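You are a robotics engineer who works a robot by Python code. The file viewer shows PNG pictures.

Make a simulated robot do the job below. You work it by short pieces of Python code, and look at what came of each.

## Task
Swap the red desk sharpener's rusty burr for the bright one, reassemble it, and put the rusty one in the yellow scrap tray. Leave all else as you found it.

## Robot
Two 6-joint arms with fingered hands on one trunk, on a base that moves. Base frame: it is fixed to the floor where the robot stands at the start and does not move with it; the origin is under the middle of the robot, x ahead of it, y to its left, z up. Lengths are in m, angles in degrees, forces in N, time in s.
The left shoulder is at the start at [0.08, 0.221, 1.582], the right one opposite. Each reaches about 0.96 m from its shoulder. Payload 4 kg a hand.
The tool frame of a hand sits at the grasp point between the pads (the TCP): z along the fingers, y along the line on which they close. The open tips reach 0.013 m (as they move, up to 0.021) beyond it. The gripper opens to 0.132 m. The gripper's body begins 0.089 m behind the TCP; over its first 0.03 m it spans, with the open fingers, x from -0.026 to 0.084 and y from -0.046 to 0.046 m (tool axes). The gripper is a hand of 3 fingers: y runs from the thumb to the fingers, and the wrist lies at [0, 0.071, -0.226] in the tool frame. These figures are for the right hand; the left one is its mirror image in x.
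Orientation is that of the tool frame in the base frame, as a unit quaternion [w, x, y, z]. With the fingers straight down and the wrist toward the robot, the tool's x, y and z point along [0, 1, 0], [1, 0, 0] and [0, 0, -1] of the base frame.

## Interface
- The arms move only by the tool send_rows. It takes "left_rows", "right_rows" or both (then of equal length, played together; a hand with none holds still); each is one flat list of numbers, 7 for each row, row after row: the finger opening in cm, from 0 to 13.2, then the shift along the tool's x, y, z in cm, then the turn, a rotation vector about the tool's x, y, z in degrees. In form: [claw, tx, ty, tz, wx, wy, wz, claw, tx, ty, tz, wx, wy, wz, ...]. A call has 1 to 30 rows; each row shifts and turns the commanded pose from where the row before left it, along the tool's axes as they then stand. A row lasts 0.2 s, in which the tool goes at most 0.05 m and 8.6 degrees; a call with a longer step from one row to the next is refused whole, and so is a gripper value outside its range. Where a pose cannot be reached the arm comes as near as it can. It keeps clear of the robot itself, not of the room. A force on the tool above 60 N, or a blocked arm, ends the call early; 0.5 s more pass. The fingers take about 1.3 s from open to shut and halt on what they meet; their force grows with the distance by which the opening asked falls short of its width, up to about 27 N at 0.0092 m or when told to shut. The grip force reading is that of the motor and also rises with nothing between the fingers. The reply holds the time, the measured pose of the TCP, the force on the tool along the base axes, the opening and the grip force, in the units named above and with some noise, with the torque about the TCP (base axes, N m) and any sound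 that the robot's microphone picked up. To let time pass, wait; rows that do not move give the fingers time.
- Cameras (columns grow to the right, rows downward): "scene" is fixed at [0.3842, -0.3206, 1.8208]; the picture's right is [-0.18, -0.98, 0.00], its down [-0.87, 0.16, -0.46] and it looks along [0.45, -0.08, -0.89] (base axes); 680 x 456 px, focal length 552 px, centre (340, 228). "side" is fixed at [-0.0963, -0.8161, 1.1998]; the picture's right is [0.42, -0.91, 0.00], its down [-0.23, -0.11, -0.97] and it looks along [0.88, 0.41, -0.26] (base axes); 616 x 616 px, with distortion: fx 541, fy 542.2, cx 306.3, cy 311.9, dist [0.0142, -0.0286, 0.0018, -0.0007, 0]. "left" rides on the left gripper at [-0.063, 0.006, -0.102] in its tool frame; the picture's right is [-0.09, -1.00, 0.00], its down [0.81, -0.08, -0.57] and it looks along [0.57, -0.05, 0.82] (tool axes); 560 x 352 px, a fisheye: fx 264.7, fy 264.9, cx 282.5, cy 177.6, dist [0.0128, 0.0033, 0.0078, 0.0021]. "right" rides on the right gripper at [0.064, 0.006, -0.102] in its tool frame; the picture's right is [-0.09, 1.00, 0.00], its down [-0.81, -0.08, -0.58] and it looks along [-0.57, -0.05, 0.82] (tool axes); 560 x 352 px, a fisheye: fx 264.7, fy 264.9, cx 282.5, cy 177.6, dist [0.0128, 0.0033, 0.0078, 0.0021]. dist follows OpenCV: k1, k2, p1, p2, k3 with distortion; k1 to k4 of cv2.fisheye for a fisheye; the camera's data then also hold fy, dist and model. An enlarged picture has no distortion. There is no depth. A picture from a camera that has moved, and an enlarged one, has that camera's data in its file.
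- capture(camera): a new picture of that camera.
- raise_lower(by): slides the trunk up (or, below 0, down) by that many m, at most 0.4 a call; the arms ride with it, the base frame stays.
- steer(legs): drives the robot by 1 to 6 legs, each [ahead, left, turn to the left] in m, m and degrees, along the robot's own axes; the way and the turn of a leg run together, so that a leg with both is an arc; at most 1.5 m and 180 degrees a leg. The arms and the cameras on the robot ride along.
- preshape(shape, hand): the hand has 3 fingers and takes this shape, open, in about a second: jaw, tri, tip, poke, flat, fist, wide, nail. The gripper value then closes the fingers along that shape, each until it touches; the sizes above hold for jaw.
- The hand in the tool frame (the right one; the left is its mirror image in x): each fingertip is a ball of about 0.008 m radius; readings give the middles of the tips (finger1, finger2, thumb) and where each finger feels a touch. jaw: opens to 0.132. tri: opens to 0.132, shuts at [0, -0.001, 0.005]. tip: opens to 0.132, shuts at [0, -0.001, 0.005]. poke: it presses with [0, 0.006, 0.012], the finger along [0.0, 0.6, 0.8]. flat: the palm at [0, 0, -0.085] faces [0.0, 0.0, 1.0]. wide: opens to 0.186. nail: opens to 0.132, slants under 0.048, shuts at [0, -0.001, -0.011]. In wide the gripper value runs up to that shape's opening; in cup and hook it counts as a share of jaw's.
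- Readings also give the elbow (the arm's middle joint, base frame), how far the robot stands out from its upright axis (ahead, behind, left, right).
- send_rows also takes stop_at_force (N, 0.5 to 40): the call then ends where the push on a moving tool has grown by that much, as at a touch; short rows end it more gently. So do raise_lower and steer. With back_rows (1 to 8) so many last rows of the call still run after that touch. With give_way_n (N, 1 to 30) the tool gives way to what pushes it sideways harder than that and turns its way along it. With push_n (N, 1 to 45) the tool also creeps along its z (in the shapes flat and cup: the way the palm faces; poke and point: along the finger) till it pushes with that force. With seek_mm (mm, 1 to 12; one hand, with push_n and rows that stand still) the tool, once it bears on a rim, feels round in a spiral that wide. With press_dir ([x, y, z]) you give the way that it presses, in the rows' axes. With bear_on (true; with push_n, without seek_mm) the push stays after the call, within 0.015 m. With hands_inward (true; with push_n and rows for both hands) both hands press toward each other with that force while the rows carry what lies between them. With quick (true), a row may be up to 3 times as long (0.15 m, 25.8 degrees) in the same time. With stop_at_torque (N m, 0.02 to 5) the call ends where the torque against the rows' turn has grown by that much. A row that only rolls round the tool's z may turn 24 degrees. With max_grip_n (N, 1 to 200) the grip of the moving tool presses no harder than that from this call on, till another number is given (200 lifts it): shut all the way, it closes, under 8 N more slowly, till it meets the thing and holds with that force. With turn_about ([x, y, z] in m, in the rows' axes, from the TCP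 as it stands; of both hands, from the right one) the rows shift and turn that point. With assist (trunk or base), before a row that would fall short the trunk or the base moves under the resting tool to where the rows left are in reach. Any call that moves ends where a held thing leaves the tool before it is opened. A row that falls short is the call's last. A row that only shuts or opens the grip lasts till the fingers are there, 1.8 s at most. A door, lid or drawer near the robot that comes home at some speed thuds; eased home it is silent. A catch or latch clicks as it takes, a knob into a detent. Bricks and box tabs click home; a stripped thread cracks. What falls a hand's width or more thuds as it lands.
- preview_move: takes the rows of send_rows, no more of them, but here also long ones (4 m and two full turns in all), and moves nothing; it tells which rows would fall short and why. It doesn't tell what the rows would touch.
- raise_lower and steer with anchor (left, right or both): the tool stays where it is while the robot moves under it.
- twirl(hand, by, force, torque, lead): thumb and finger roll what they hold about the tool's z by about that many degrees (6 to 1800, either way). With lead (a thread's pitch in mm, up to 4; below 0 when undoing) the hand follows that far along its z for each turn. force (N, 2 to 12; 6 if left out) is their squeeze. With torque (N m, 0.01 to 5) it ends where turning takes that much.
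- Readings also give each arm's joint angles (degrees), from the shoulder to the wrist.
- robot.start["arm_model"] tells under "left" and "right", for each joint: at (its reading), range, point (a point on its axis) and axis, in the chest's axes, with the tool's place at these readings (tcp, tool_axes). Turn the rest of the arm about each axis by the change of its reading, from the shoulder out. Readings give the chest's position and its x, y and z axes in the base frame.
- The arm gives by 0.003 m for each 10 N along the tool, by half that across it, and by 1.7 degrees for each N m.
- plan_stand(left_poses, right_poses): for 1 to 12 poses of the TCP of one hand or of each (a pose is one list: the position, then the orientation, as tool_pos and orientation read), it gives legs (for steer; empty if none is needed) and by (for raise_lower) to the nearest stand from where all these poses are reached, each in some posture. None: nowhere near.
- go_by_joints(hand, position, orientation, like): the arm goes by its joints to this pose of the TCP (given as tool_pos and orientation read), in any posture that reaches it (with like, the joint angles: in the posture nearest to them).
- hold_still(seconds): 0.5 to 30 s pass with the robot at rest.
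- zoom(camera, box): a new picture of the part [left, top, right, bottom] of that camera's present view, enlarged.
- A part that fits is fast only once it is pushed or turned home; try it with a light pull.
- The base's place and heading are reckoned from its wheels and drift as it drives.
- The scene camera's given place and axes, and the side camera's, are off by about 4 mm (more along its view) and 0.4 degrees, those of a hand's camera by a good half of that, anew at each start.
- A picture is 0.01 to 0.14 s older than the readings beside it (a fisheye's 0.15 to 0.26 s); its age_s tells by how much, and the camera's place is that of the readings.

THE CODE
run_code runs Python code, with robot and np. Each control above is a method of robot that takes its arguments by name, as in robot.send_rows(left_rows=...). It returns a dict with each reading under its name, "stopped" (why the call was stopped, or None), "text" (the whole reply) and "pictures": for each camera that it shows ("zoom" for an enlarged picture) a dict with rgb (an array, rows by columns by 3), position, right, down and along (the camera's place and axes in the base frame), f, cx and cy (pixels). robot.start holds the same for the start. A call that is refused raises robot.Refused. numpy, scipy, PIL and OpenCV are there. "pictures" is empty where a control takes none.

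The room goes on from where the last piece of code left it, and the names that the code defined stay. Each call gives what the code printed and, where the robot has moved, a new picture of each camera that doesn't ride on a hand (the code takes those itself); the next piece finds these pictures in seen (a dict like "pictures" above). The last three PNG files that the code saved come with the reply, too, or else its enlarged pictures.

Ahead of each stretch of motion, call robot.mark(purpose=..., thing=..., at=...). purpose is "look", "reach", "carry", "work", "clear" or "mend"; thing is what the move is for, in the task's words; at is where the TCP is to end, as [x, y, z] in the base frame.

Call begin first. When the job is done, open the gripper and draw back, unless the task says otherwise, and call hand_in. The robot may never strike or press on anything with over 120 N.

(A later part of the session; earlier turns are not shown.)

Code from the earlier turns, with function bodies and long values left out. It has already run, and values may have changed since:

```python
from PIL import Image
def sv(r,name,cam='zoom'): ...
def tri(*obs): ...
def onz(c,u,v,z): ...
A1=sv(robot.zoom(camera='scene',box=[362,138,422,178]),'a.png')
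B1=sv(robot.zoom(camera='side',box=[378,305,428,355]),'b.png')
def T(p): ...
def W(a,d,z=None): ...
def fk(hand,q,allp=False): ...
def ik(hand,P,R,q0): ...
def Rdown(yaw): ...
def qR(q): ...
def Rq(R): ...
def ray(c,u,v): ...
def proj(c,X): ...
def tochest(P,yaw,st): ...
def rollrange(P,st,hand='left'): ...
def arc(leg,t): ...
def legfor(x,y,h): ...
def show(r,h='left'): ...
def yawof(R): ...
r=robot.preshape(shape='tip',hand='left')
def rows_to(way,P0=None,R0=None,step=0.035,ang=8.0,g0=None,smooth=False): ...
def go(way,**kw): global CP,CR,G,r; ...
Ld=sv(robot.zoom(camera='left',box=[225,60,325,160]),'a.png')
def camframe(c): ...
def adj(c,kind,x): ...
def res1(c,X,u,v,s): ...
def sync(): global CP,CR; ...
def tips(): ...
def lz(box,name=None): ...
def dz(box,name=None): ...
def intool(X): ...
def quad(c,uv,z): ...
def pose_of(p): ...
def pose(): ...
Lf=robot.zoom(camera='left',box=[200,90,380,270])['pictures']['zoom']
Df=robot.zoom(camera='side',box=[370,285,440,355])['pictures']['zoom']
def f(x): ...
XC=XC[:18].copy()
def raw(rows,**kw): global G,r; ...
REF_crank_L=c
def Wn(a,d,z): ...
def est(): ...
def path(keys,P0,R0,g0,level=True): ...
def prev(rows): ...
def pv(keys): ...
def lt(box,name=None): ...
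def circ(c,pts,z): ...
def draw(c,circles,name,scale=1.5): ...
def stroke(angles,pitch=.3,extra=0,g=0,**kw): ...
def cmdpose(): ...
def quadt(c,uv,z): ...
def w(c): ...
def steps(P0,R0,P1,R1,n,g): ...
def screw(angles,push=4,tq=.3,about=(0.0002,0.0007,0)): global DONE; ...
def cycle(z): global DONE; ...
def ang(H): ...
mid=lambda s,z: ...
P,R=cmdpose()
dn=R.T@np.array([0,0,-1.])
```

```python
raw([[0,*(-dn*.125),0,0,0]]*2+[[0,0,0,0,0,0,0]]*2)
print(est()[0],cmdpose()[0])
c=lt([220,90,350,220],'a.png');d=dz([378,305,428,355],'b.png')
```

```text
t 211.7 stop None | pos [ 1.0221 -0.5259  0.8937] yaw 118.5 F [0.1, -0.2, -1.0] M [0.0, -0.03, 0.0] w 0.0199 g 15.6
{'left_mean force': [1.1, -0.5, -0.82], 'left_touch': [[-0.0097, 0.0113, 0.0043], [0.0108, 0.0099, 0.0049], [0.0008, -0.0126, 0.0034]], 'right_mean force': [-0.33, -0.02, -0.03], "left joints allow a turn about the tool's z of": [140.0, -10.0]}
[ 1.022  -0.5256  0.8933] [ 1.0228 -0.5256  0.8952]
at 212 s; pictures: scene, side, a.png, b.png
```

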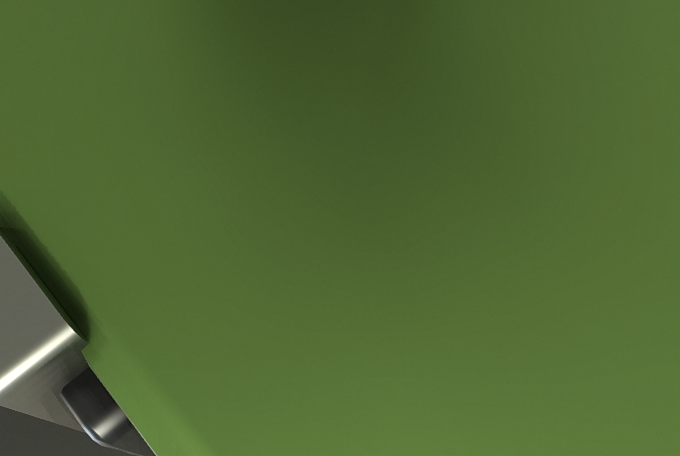

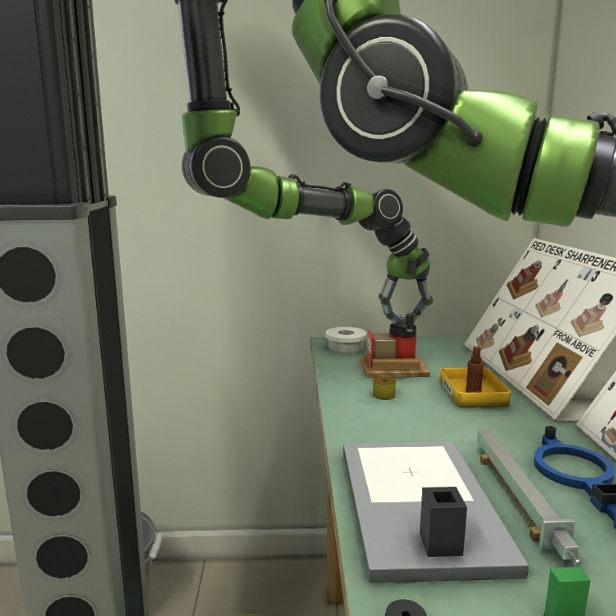

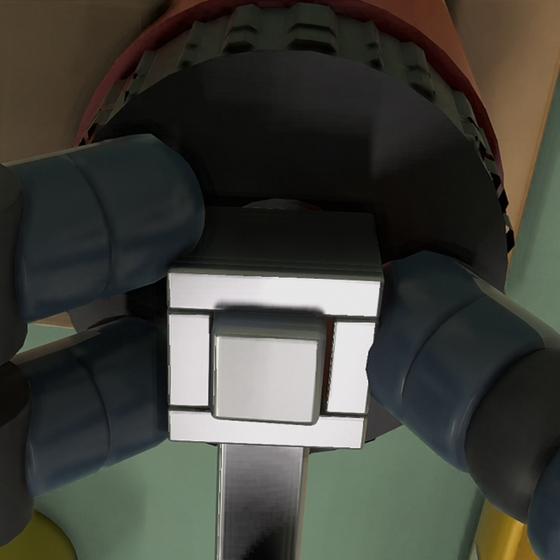

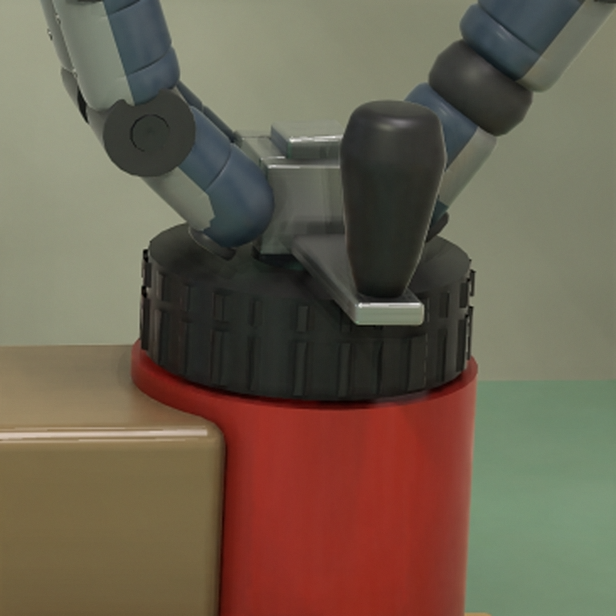

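```python
raw([[0,*(-dn*.12),0,0,0]]*2+[[0,0,0,0,0,0,0]]*2,stop_at_force=3)
print(est()[0],cmdpose()[0])
c=lt([220,90,350,220],'a.png');d=dz([378,305,428,355],'b.png')
```

```text
t 212.7 stop None | pos [ 1.0227 -0.526   0.8967] yaw 118.5 F [0.5, -0.3, -0.5] M [0.0, -0.04, 0.0] w 0.02 g 16.2
{'left_mean force': [0.39, 0.02, -0.64], 'left_touch': [[-0.0092, 0.0112, 0.0049], [0.0115, 0.0101, 0.0054], [-0.0006, -0.0118, 0.0031]], 'right_mean force': [-0.26, 0.11, -0.21], "left joints allow a turn about the tool's z of": [130.0, -10.0]}
[ 1.0221 -0.5256  0.8968] [ 1.0228 -0.5253  0.8972]
at 213 s; pictures: scene, side, a.png, b.png
```

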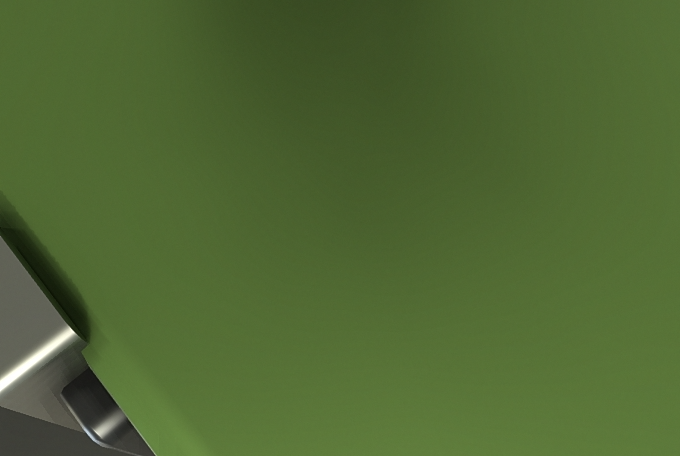

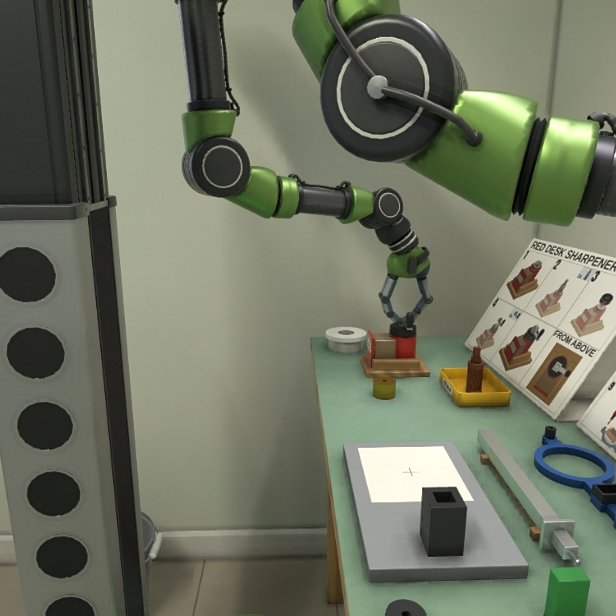

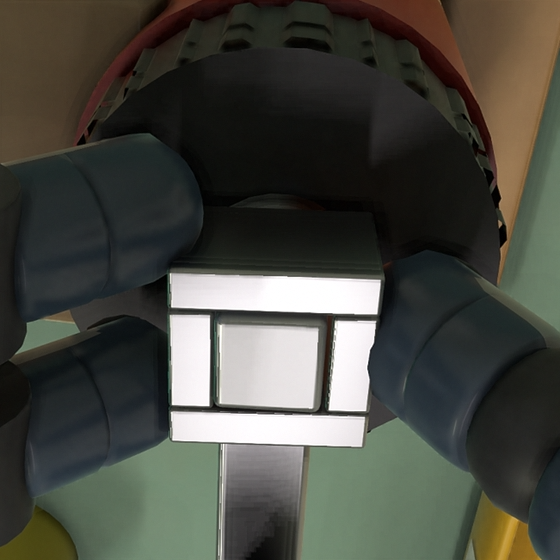

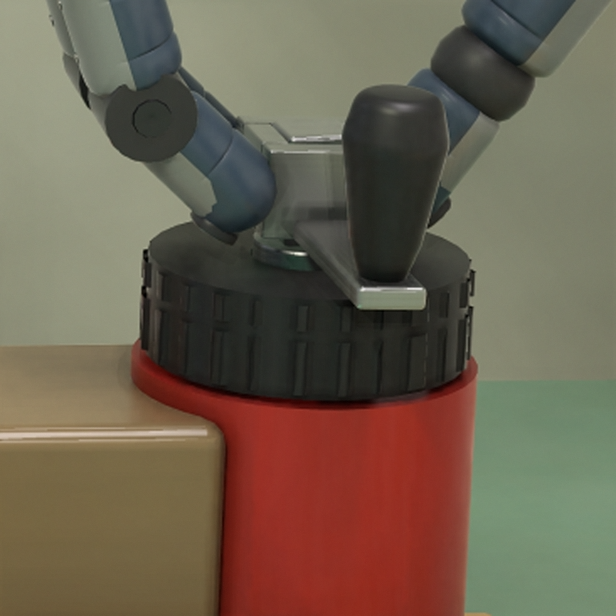

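```python
raw([[0,*(dn*.2),0,0,0]]*2+[[0,0,0,0,0,0,0]]*5,push_n=18)
print(est()[0],cmdpose()[0])
dP=dz([378,305,428,355],'c.png')
P,R=cmdpose()
robot.mark(purpose='clear',thing='crank of the red desk sharpener',at=[1.0228,-.5258,.90])
rise=.897-P[2];print(rise)
raw([[0,*(-dn*(.8925-P[2])*100),0,0,0],[3.8,0,0,0,0,0,0],[4.0,*(-dn*.6),0,0,0]])
c=lt([220,90,350,220],'a.png');d=dz([378,305,428,355],'b.png')
Image.fromarray(np.hstack([B1['rgb'][60:420,200:480],d['rgb'][60:420,200:480]])).resize((1120,720),Image.LANCZOS).save('d.png')
```

```text
t 214.3 stop None | pos [ 1.025  -0.5271  0.8897] yaw 118.5 F [2.1, 0.8, 17.5] M [-0.01, 0.24, -0.05] w 0.0215 g 21.8
{'left_mean force': [1.27, 1.26, 17.43], 'left_touch': [[-0.006, 0.0101, 0.0025], [0.0135, 0.0125, 0.0079], [0.0017, -0.0092, 0.0035]], 'right_mean force': [-0.25, 0.0, 0.03], "left joints allow a turn about the tool's z of": [330.0, -10.0]}
[ 1.0243 -0.5269  0.8896] [ 1.0228 -0.5248  0.8818]
0.01523210599317093
t 216.1 stop None | pos [ 1.0224 -0.5249  0.8985] yaw 118.5 F [0.2, 1.1, 0.7] M [0.01, 0.0, 0.01] w 0.0398 g 0.0
{"left joints allow a turn about the tool's z of": [130.0, -10.0]}
at 216 s; pictures: scene, side, a.png, b.png, d.png
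```

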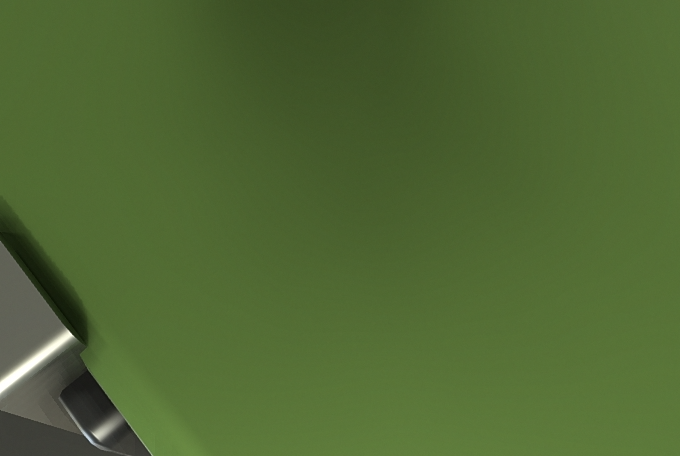

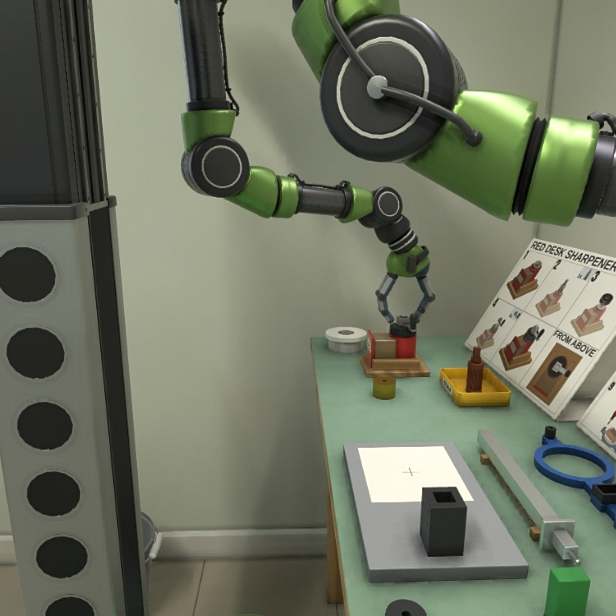

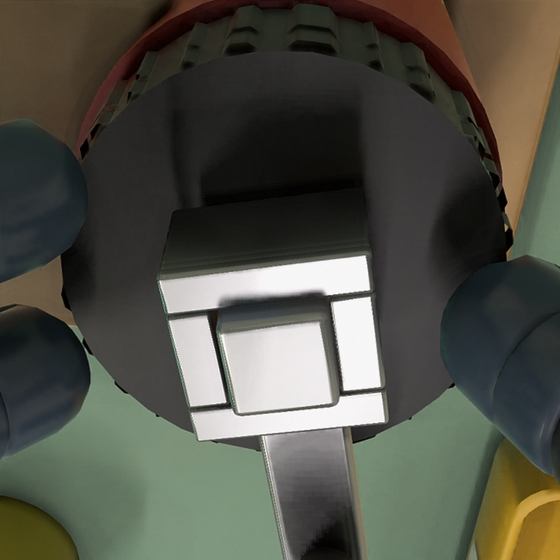

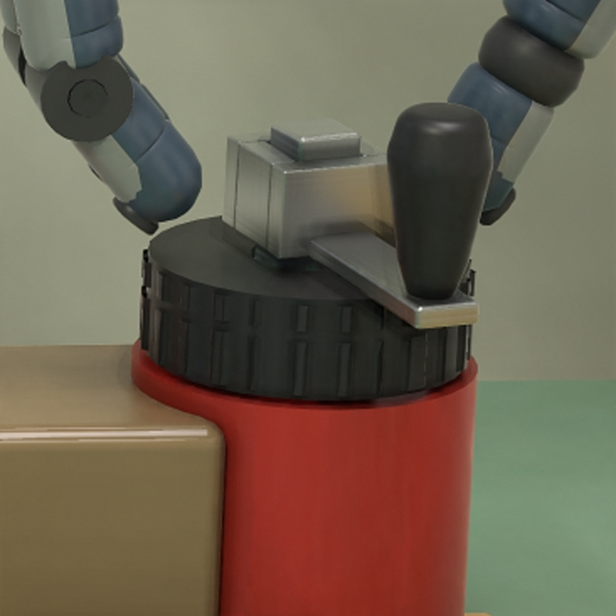

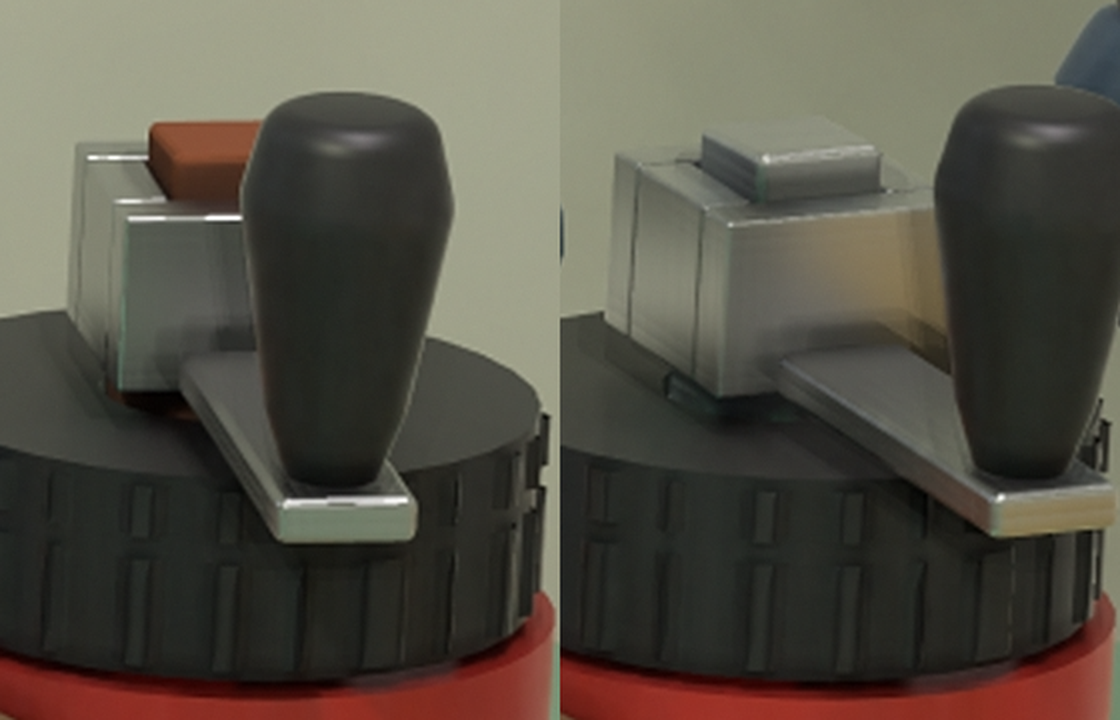

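```python
cw=w(c)
Hn=quad(cw,[(158,278),(368,255),(388,423),(197,441)],.8968)
dd=dz([392,311,422,341],'a.png');c3=lt([235,150,345,290],'b.png')
def armtilt(cam,p1,p2,hub,head):
    a=np.radians(head);u=np.array([np.cos(a),np.sin(a),0]);n=np.array([u[1],-u[0],0]);out=[]
    for uv in (p1,p2):
        p,dv=ray(cam,*uv);t=(.0052-(p-hub)@n)/(dv@n);X=p+t*dv;out.append(((X-hub)@u,X[2]))
    return np.round(out,4).tolist(),np.degrees(np.arctan2(out[1][1]-out[0][1],out[1][0]-out[0][0]))
B1c=adj(B1,'D',XC)
for h in (207.5,208,208.5): print('orig',h,armtilt(B1c,(290,238),(340,312),np.array([1.0219,-.5273,.897]),h))
hd=np.degrees(np.arctan2(*((Hn[2]+Hn[3]-Hn[0]-Hn[1])[1::-1])))%360;print(hd)
for h in (hd-.5,hd,hd+.5): print('now',h,armtilt(d,(310,241),(417,308),np.array([1.0219,-.5273,.897]),h))
A1c=adj(A1,'S',XC)
print('orig tri',tri((A1c,325,247),(B1c,290,238))[0],tri((A1c,465,396),(B1c,340,312))[0])
```

```text
z 0.8968 centre [ 1.0195 -0.5289  0.8968] tool [ 0.0046 -0.0022  0.0015] [(0.0236, -48.3), (0.0228, -137.5), (0.0236, 131.8), (0.0228, 42.6)]
orig 207.5 ([[0.0079, 0.8834], [0.0487, 0.8821]], np.float64(-1.8682496352009612))
orig 208 ([[0.0075, 0.8833], [0.0469, 0.8816]], np.float64(-2.5819419697024264))
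orig 208.5 ([[0.0072, 0.8833], [0.0452, 0.8811]], np.float64(-3.294637371509396))
222.5451698105907
now 222.0451698105907 ([[0.0101, 0.8838], [0.0499, 0.8829]], np.float64(-1.178506251641052))
now 222.5451698105907 ([[0.0099, 0.8837], [0.049, 0.8827]], np.float64(-1.5028063155891282))
now 223.0451698105907 ([[0.0096, 0.8836], [0.0482, 0.8824]], np.float64(-1.8268957425104941))
orig tri [ 1.0087 -0.5275  0.8846] [ 0.9744 -0.5458  0.8827]
at 216 s; pictures: a.png, b.png
```

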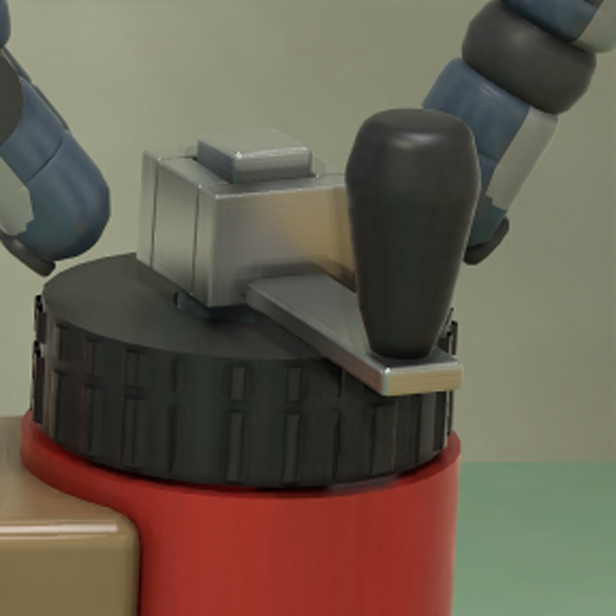

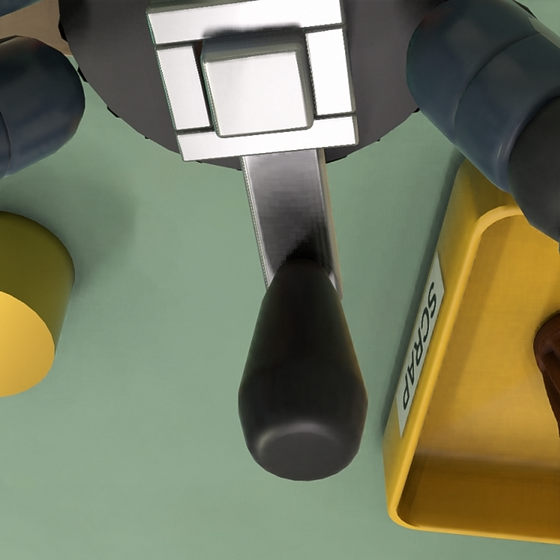

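```python
def crop(cam,box,s=4): return np.array(Image.fromarray(cam['rgb']).crop(box).resize(((box[2]-box[0])*s,(box[3]-box[1])*s),Image.LANCZOS))
a=crop(Lf,(160,160,350,330),3);b=crop(REF_crank_L,(150,155,340,325),3)
Image.fromarray(np.hstack([a,b])).save('a.png')
Image.fromarray(crop(Ld,(170,280,410,490),4)).save('b.png')
Image.fromarray(np.hstack([crop(Df,(220,235,400,425),3),crop(robot.zoom(camera='side',box=[370,285,440,355])['pictures']['zoom'],(220,235,400,425),3)])).save('c.png')
```

```text
at 216 s; pictures: a.png, b.png, c.png
```

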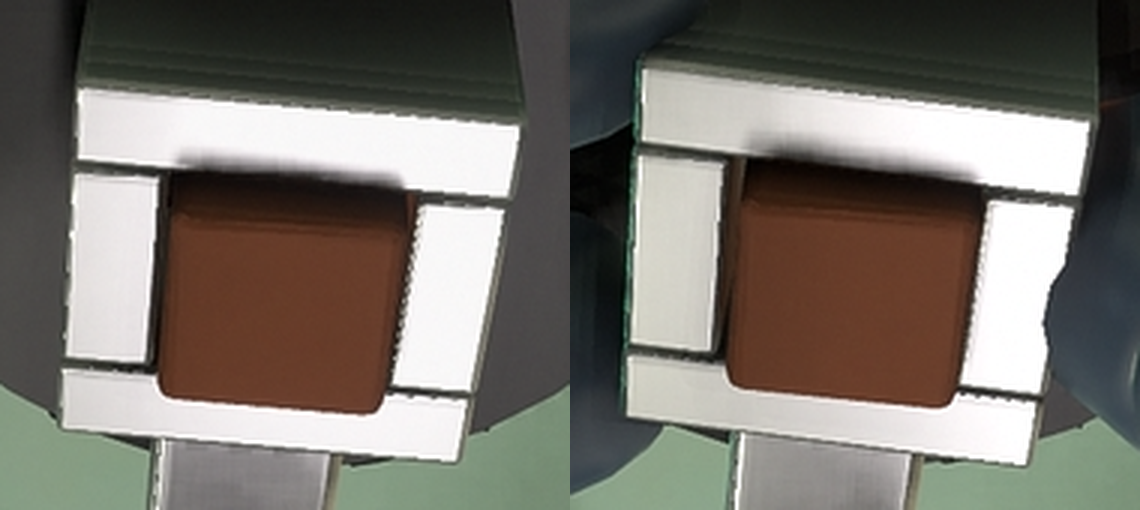

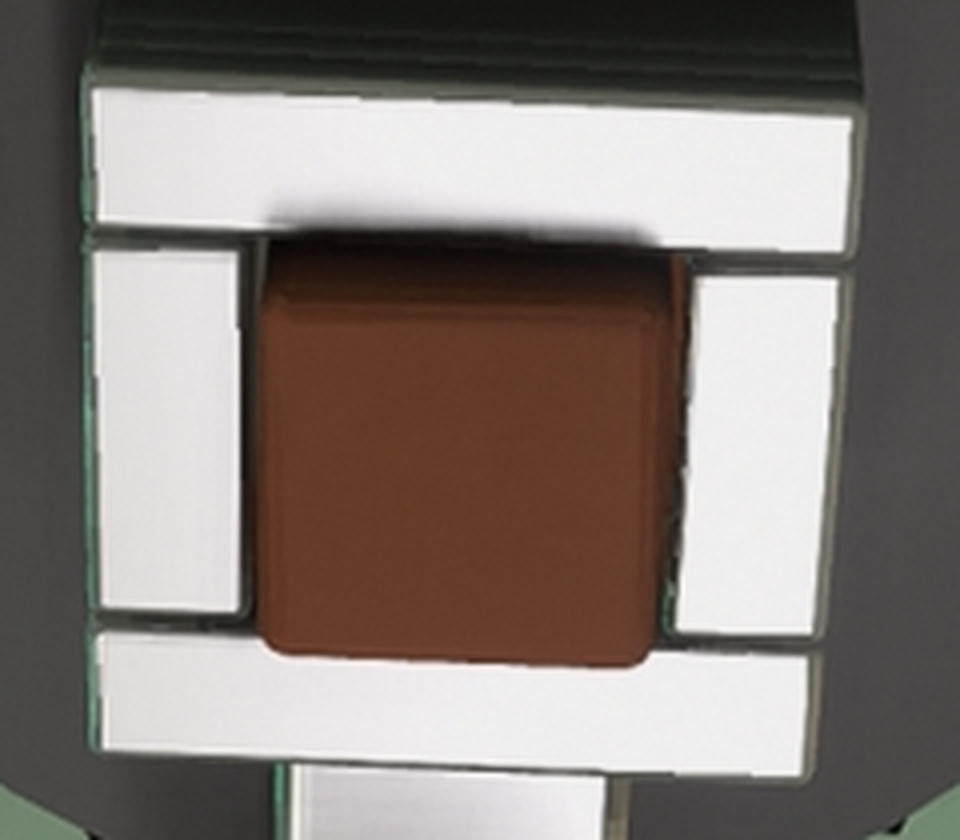

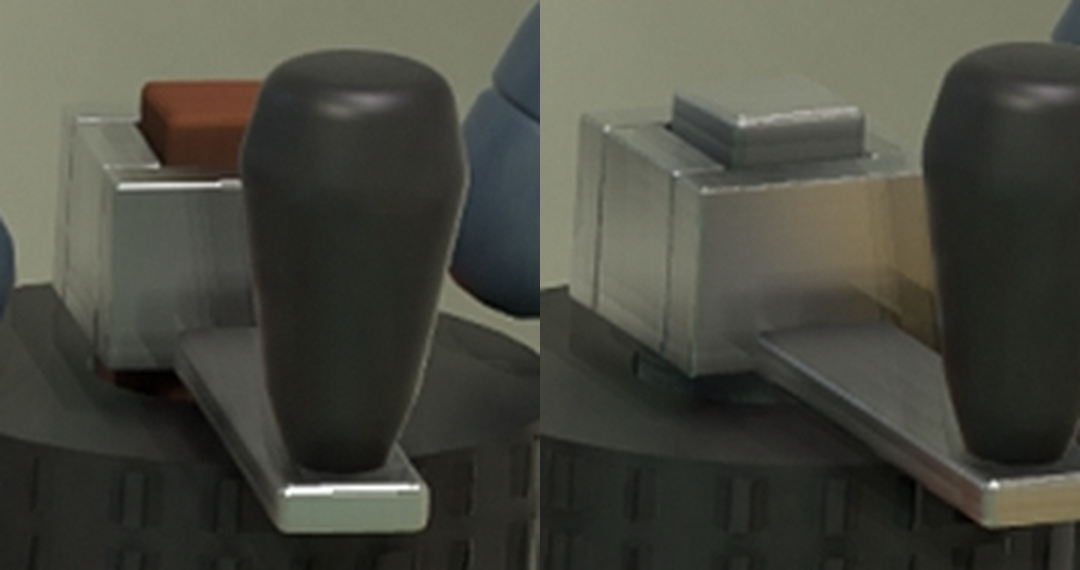

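```python
P,R=cmdpose();dy=118.5-yawof(R)
S0=np.array([.9887,-.5488,.9105]);S1=np.array([.9762,-.5393,.9105])
rows=path([(1,P+[-.004,-.003,.008],0,4.0),(3,S0+[.006,.002,0],dy,4.0),(4,S0,dy,4.0),(7,S0*.2+S1*.8,dy,4.0),(9,S1,dy,4.0)],P,R,4.0,level=True)
if prev(rows):
    robot.mark(purpose='mend',thing='crank of the red desk sharpener',at=S1.tolist())
    raw(rows)
    c=lt([170,90,400,330],'a.png');d=dz([378,305,428,355],'b.png')
```

```text
rows 9 max step cm 1.56 max turn 0.36
every row is in reach
t 218.3 stop None | pos [ 0.9757 -0.541   0.9114] yaw 118.6 F [1.0, 0.5, -0.6] M [0.02, -0.01, -0.01] w 0.0398 g 0.0
{"left joints allow a turn about the tool's z of": [120.0, 0.0]}
at 218 s; pictures: scene, side, a.png, b.png
```

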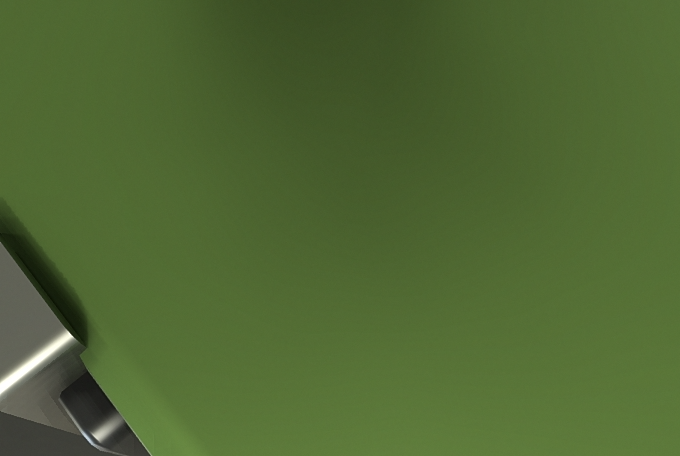

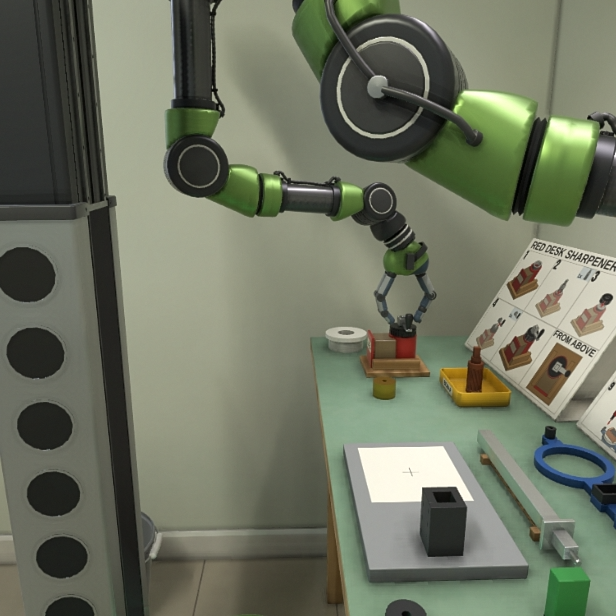

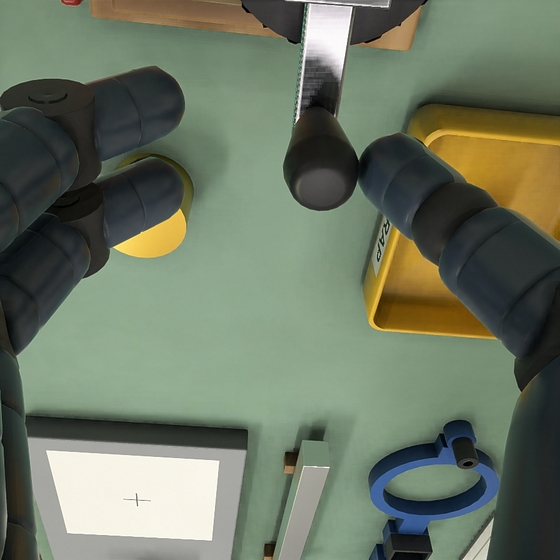

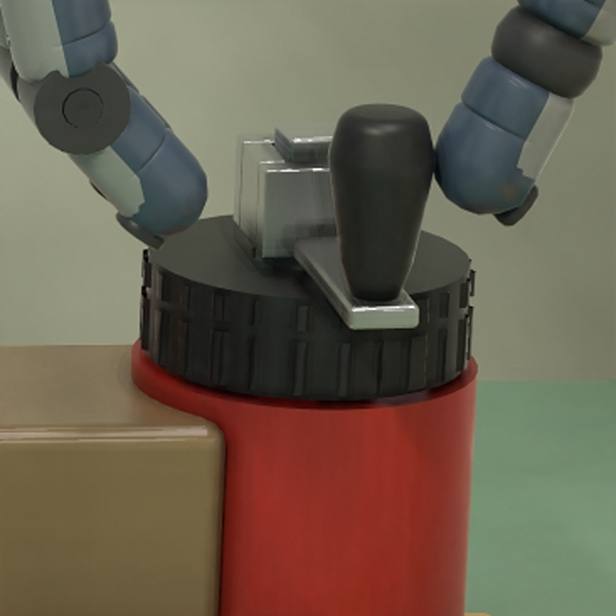

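```python
P,R=cmdpose();E=np.array([.95,-.47,1.03])
rows=path([(1,P+[0,0,.008],0,5.2),(3,P+[-.002,.006,.05],-5,8),(6,E*.85+P*.15+[0,0,.006],-17,12),(8,E,-20,13.2)],P,R,4.0)
if prev(rows):
    robot.mark(purpose='clear',thing='red desk sharpener',at=E.tolist())
    raw(rows)
    sv(robot.capture(camera='left'),'a.png','left')
    d=dz([378,305,428,355],'d.png')
    Image.fromarray(np.hstack([B1['rgb'],d['rgb']])).save('b.png')
    dz([315,290,525,450],'c.png')
    import os;os.remove('d.png')
```

```text
rows 8 max step cm 3.22 max turn 4.63
every row is in reach
t 220.5 stop None | pos [ 0.9491 -0.4693  1.0296] yaw 98.7 F [-0.5, -0.1, -0.3] M [-0.04, -0.07, 0.01] w 0.132 g 0.1
{"left joints allow a turn about the tool's z of": [60.0, -30.0]}
at 221 s; pictures: scene, side, a.png, b.png, c.png
```

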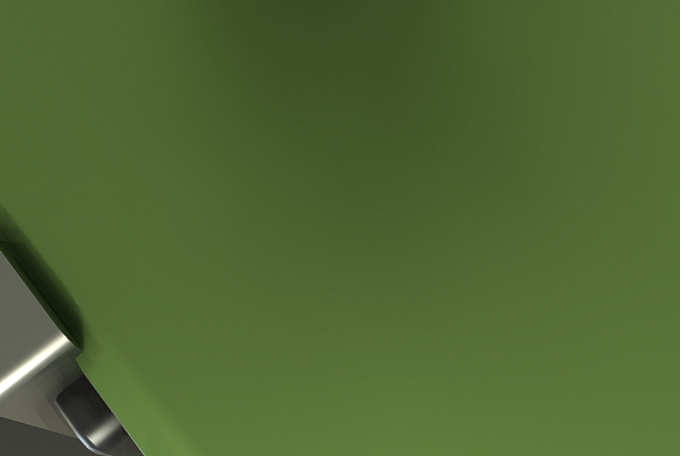

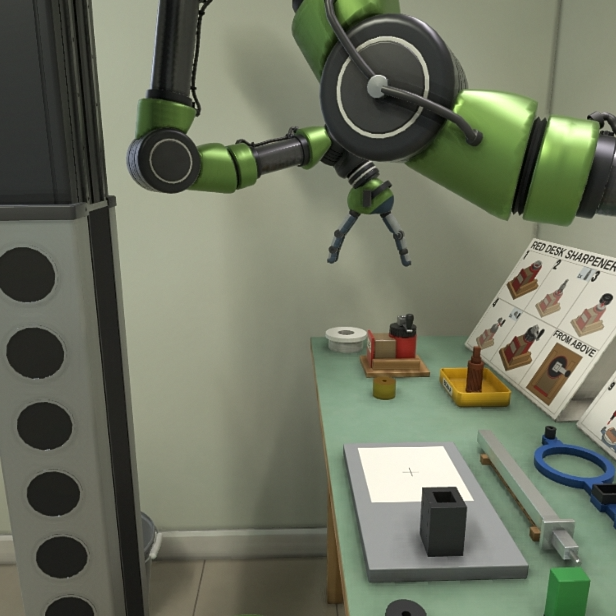

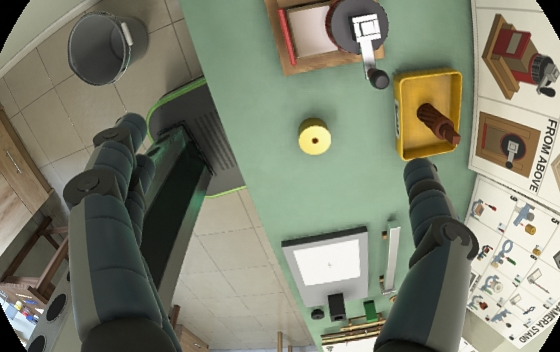

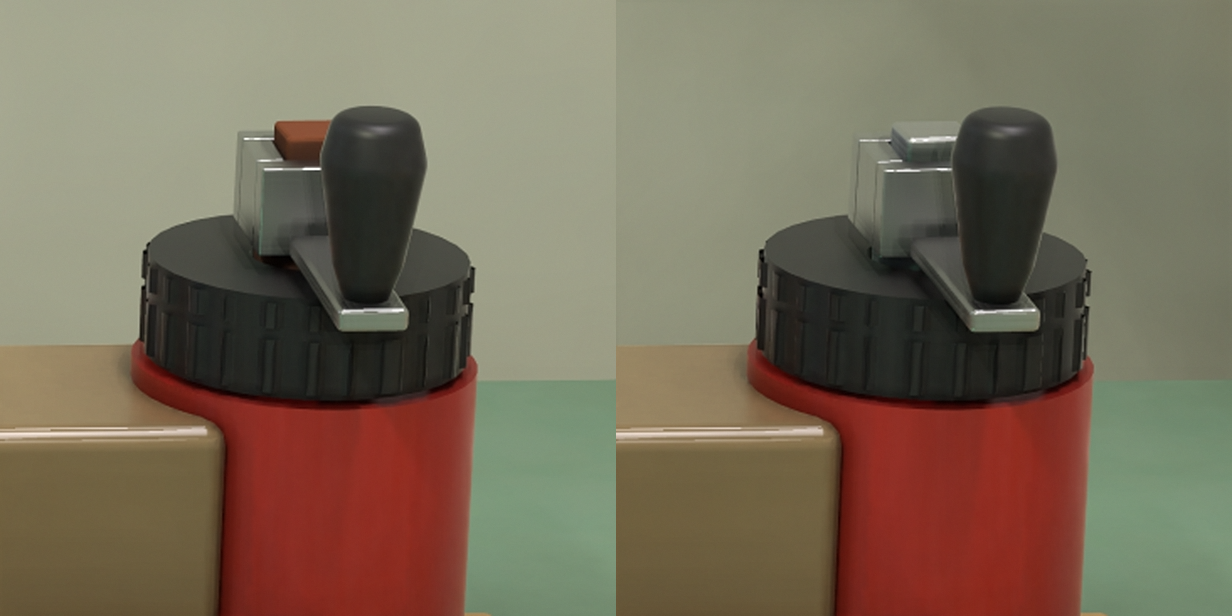

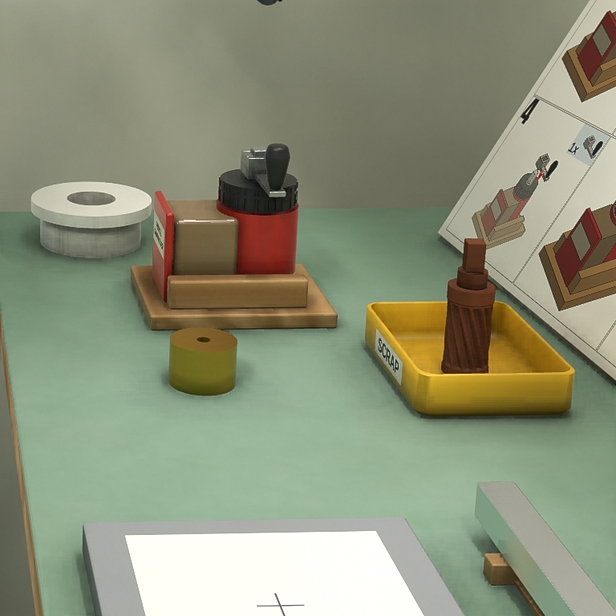

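Request:
hand_in()

```text
Handed in.
```

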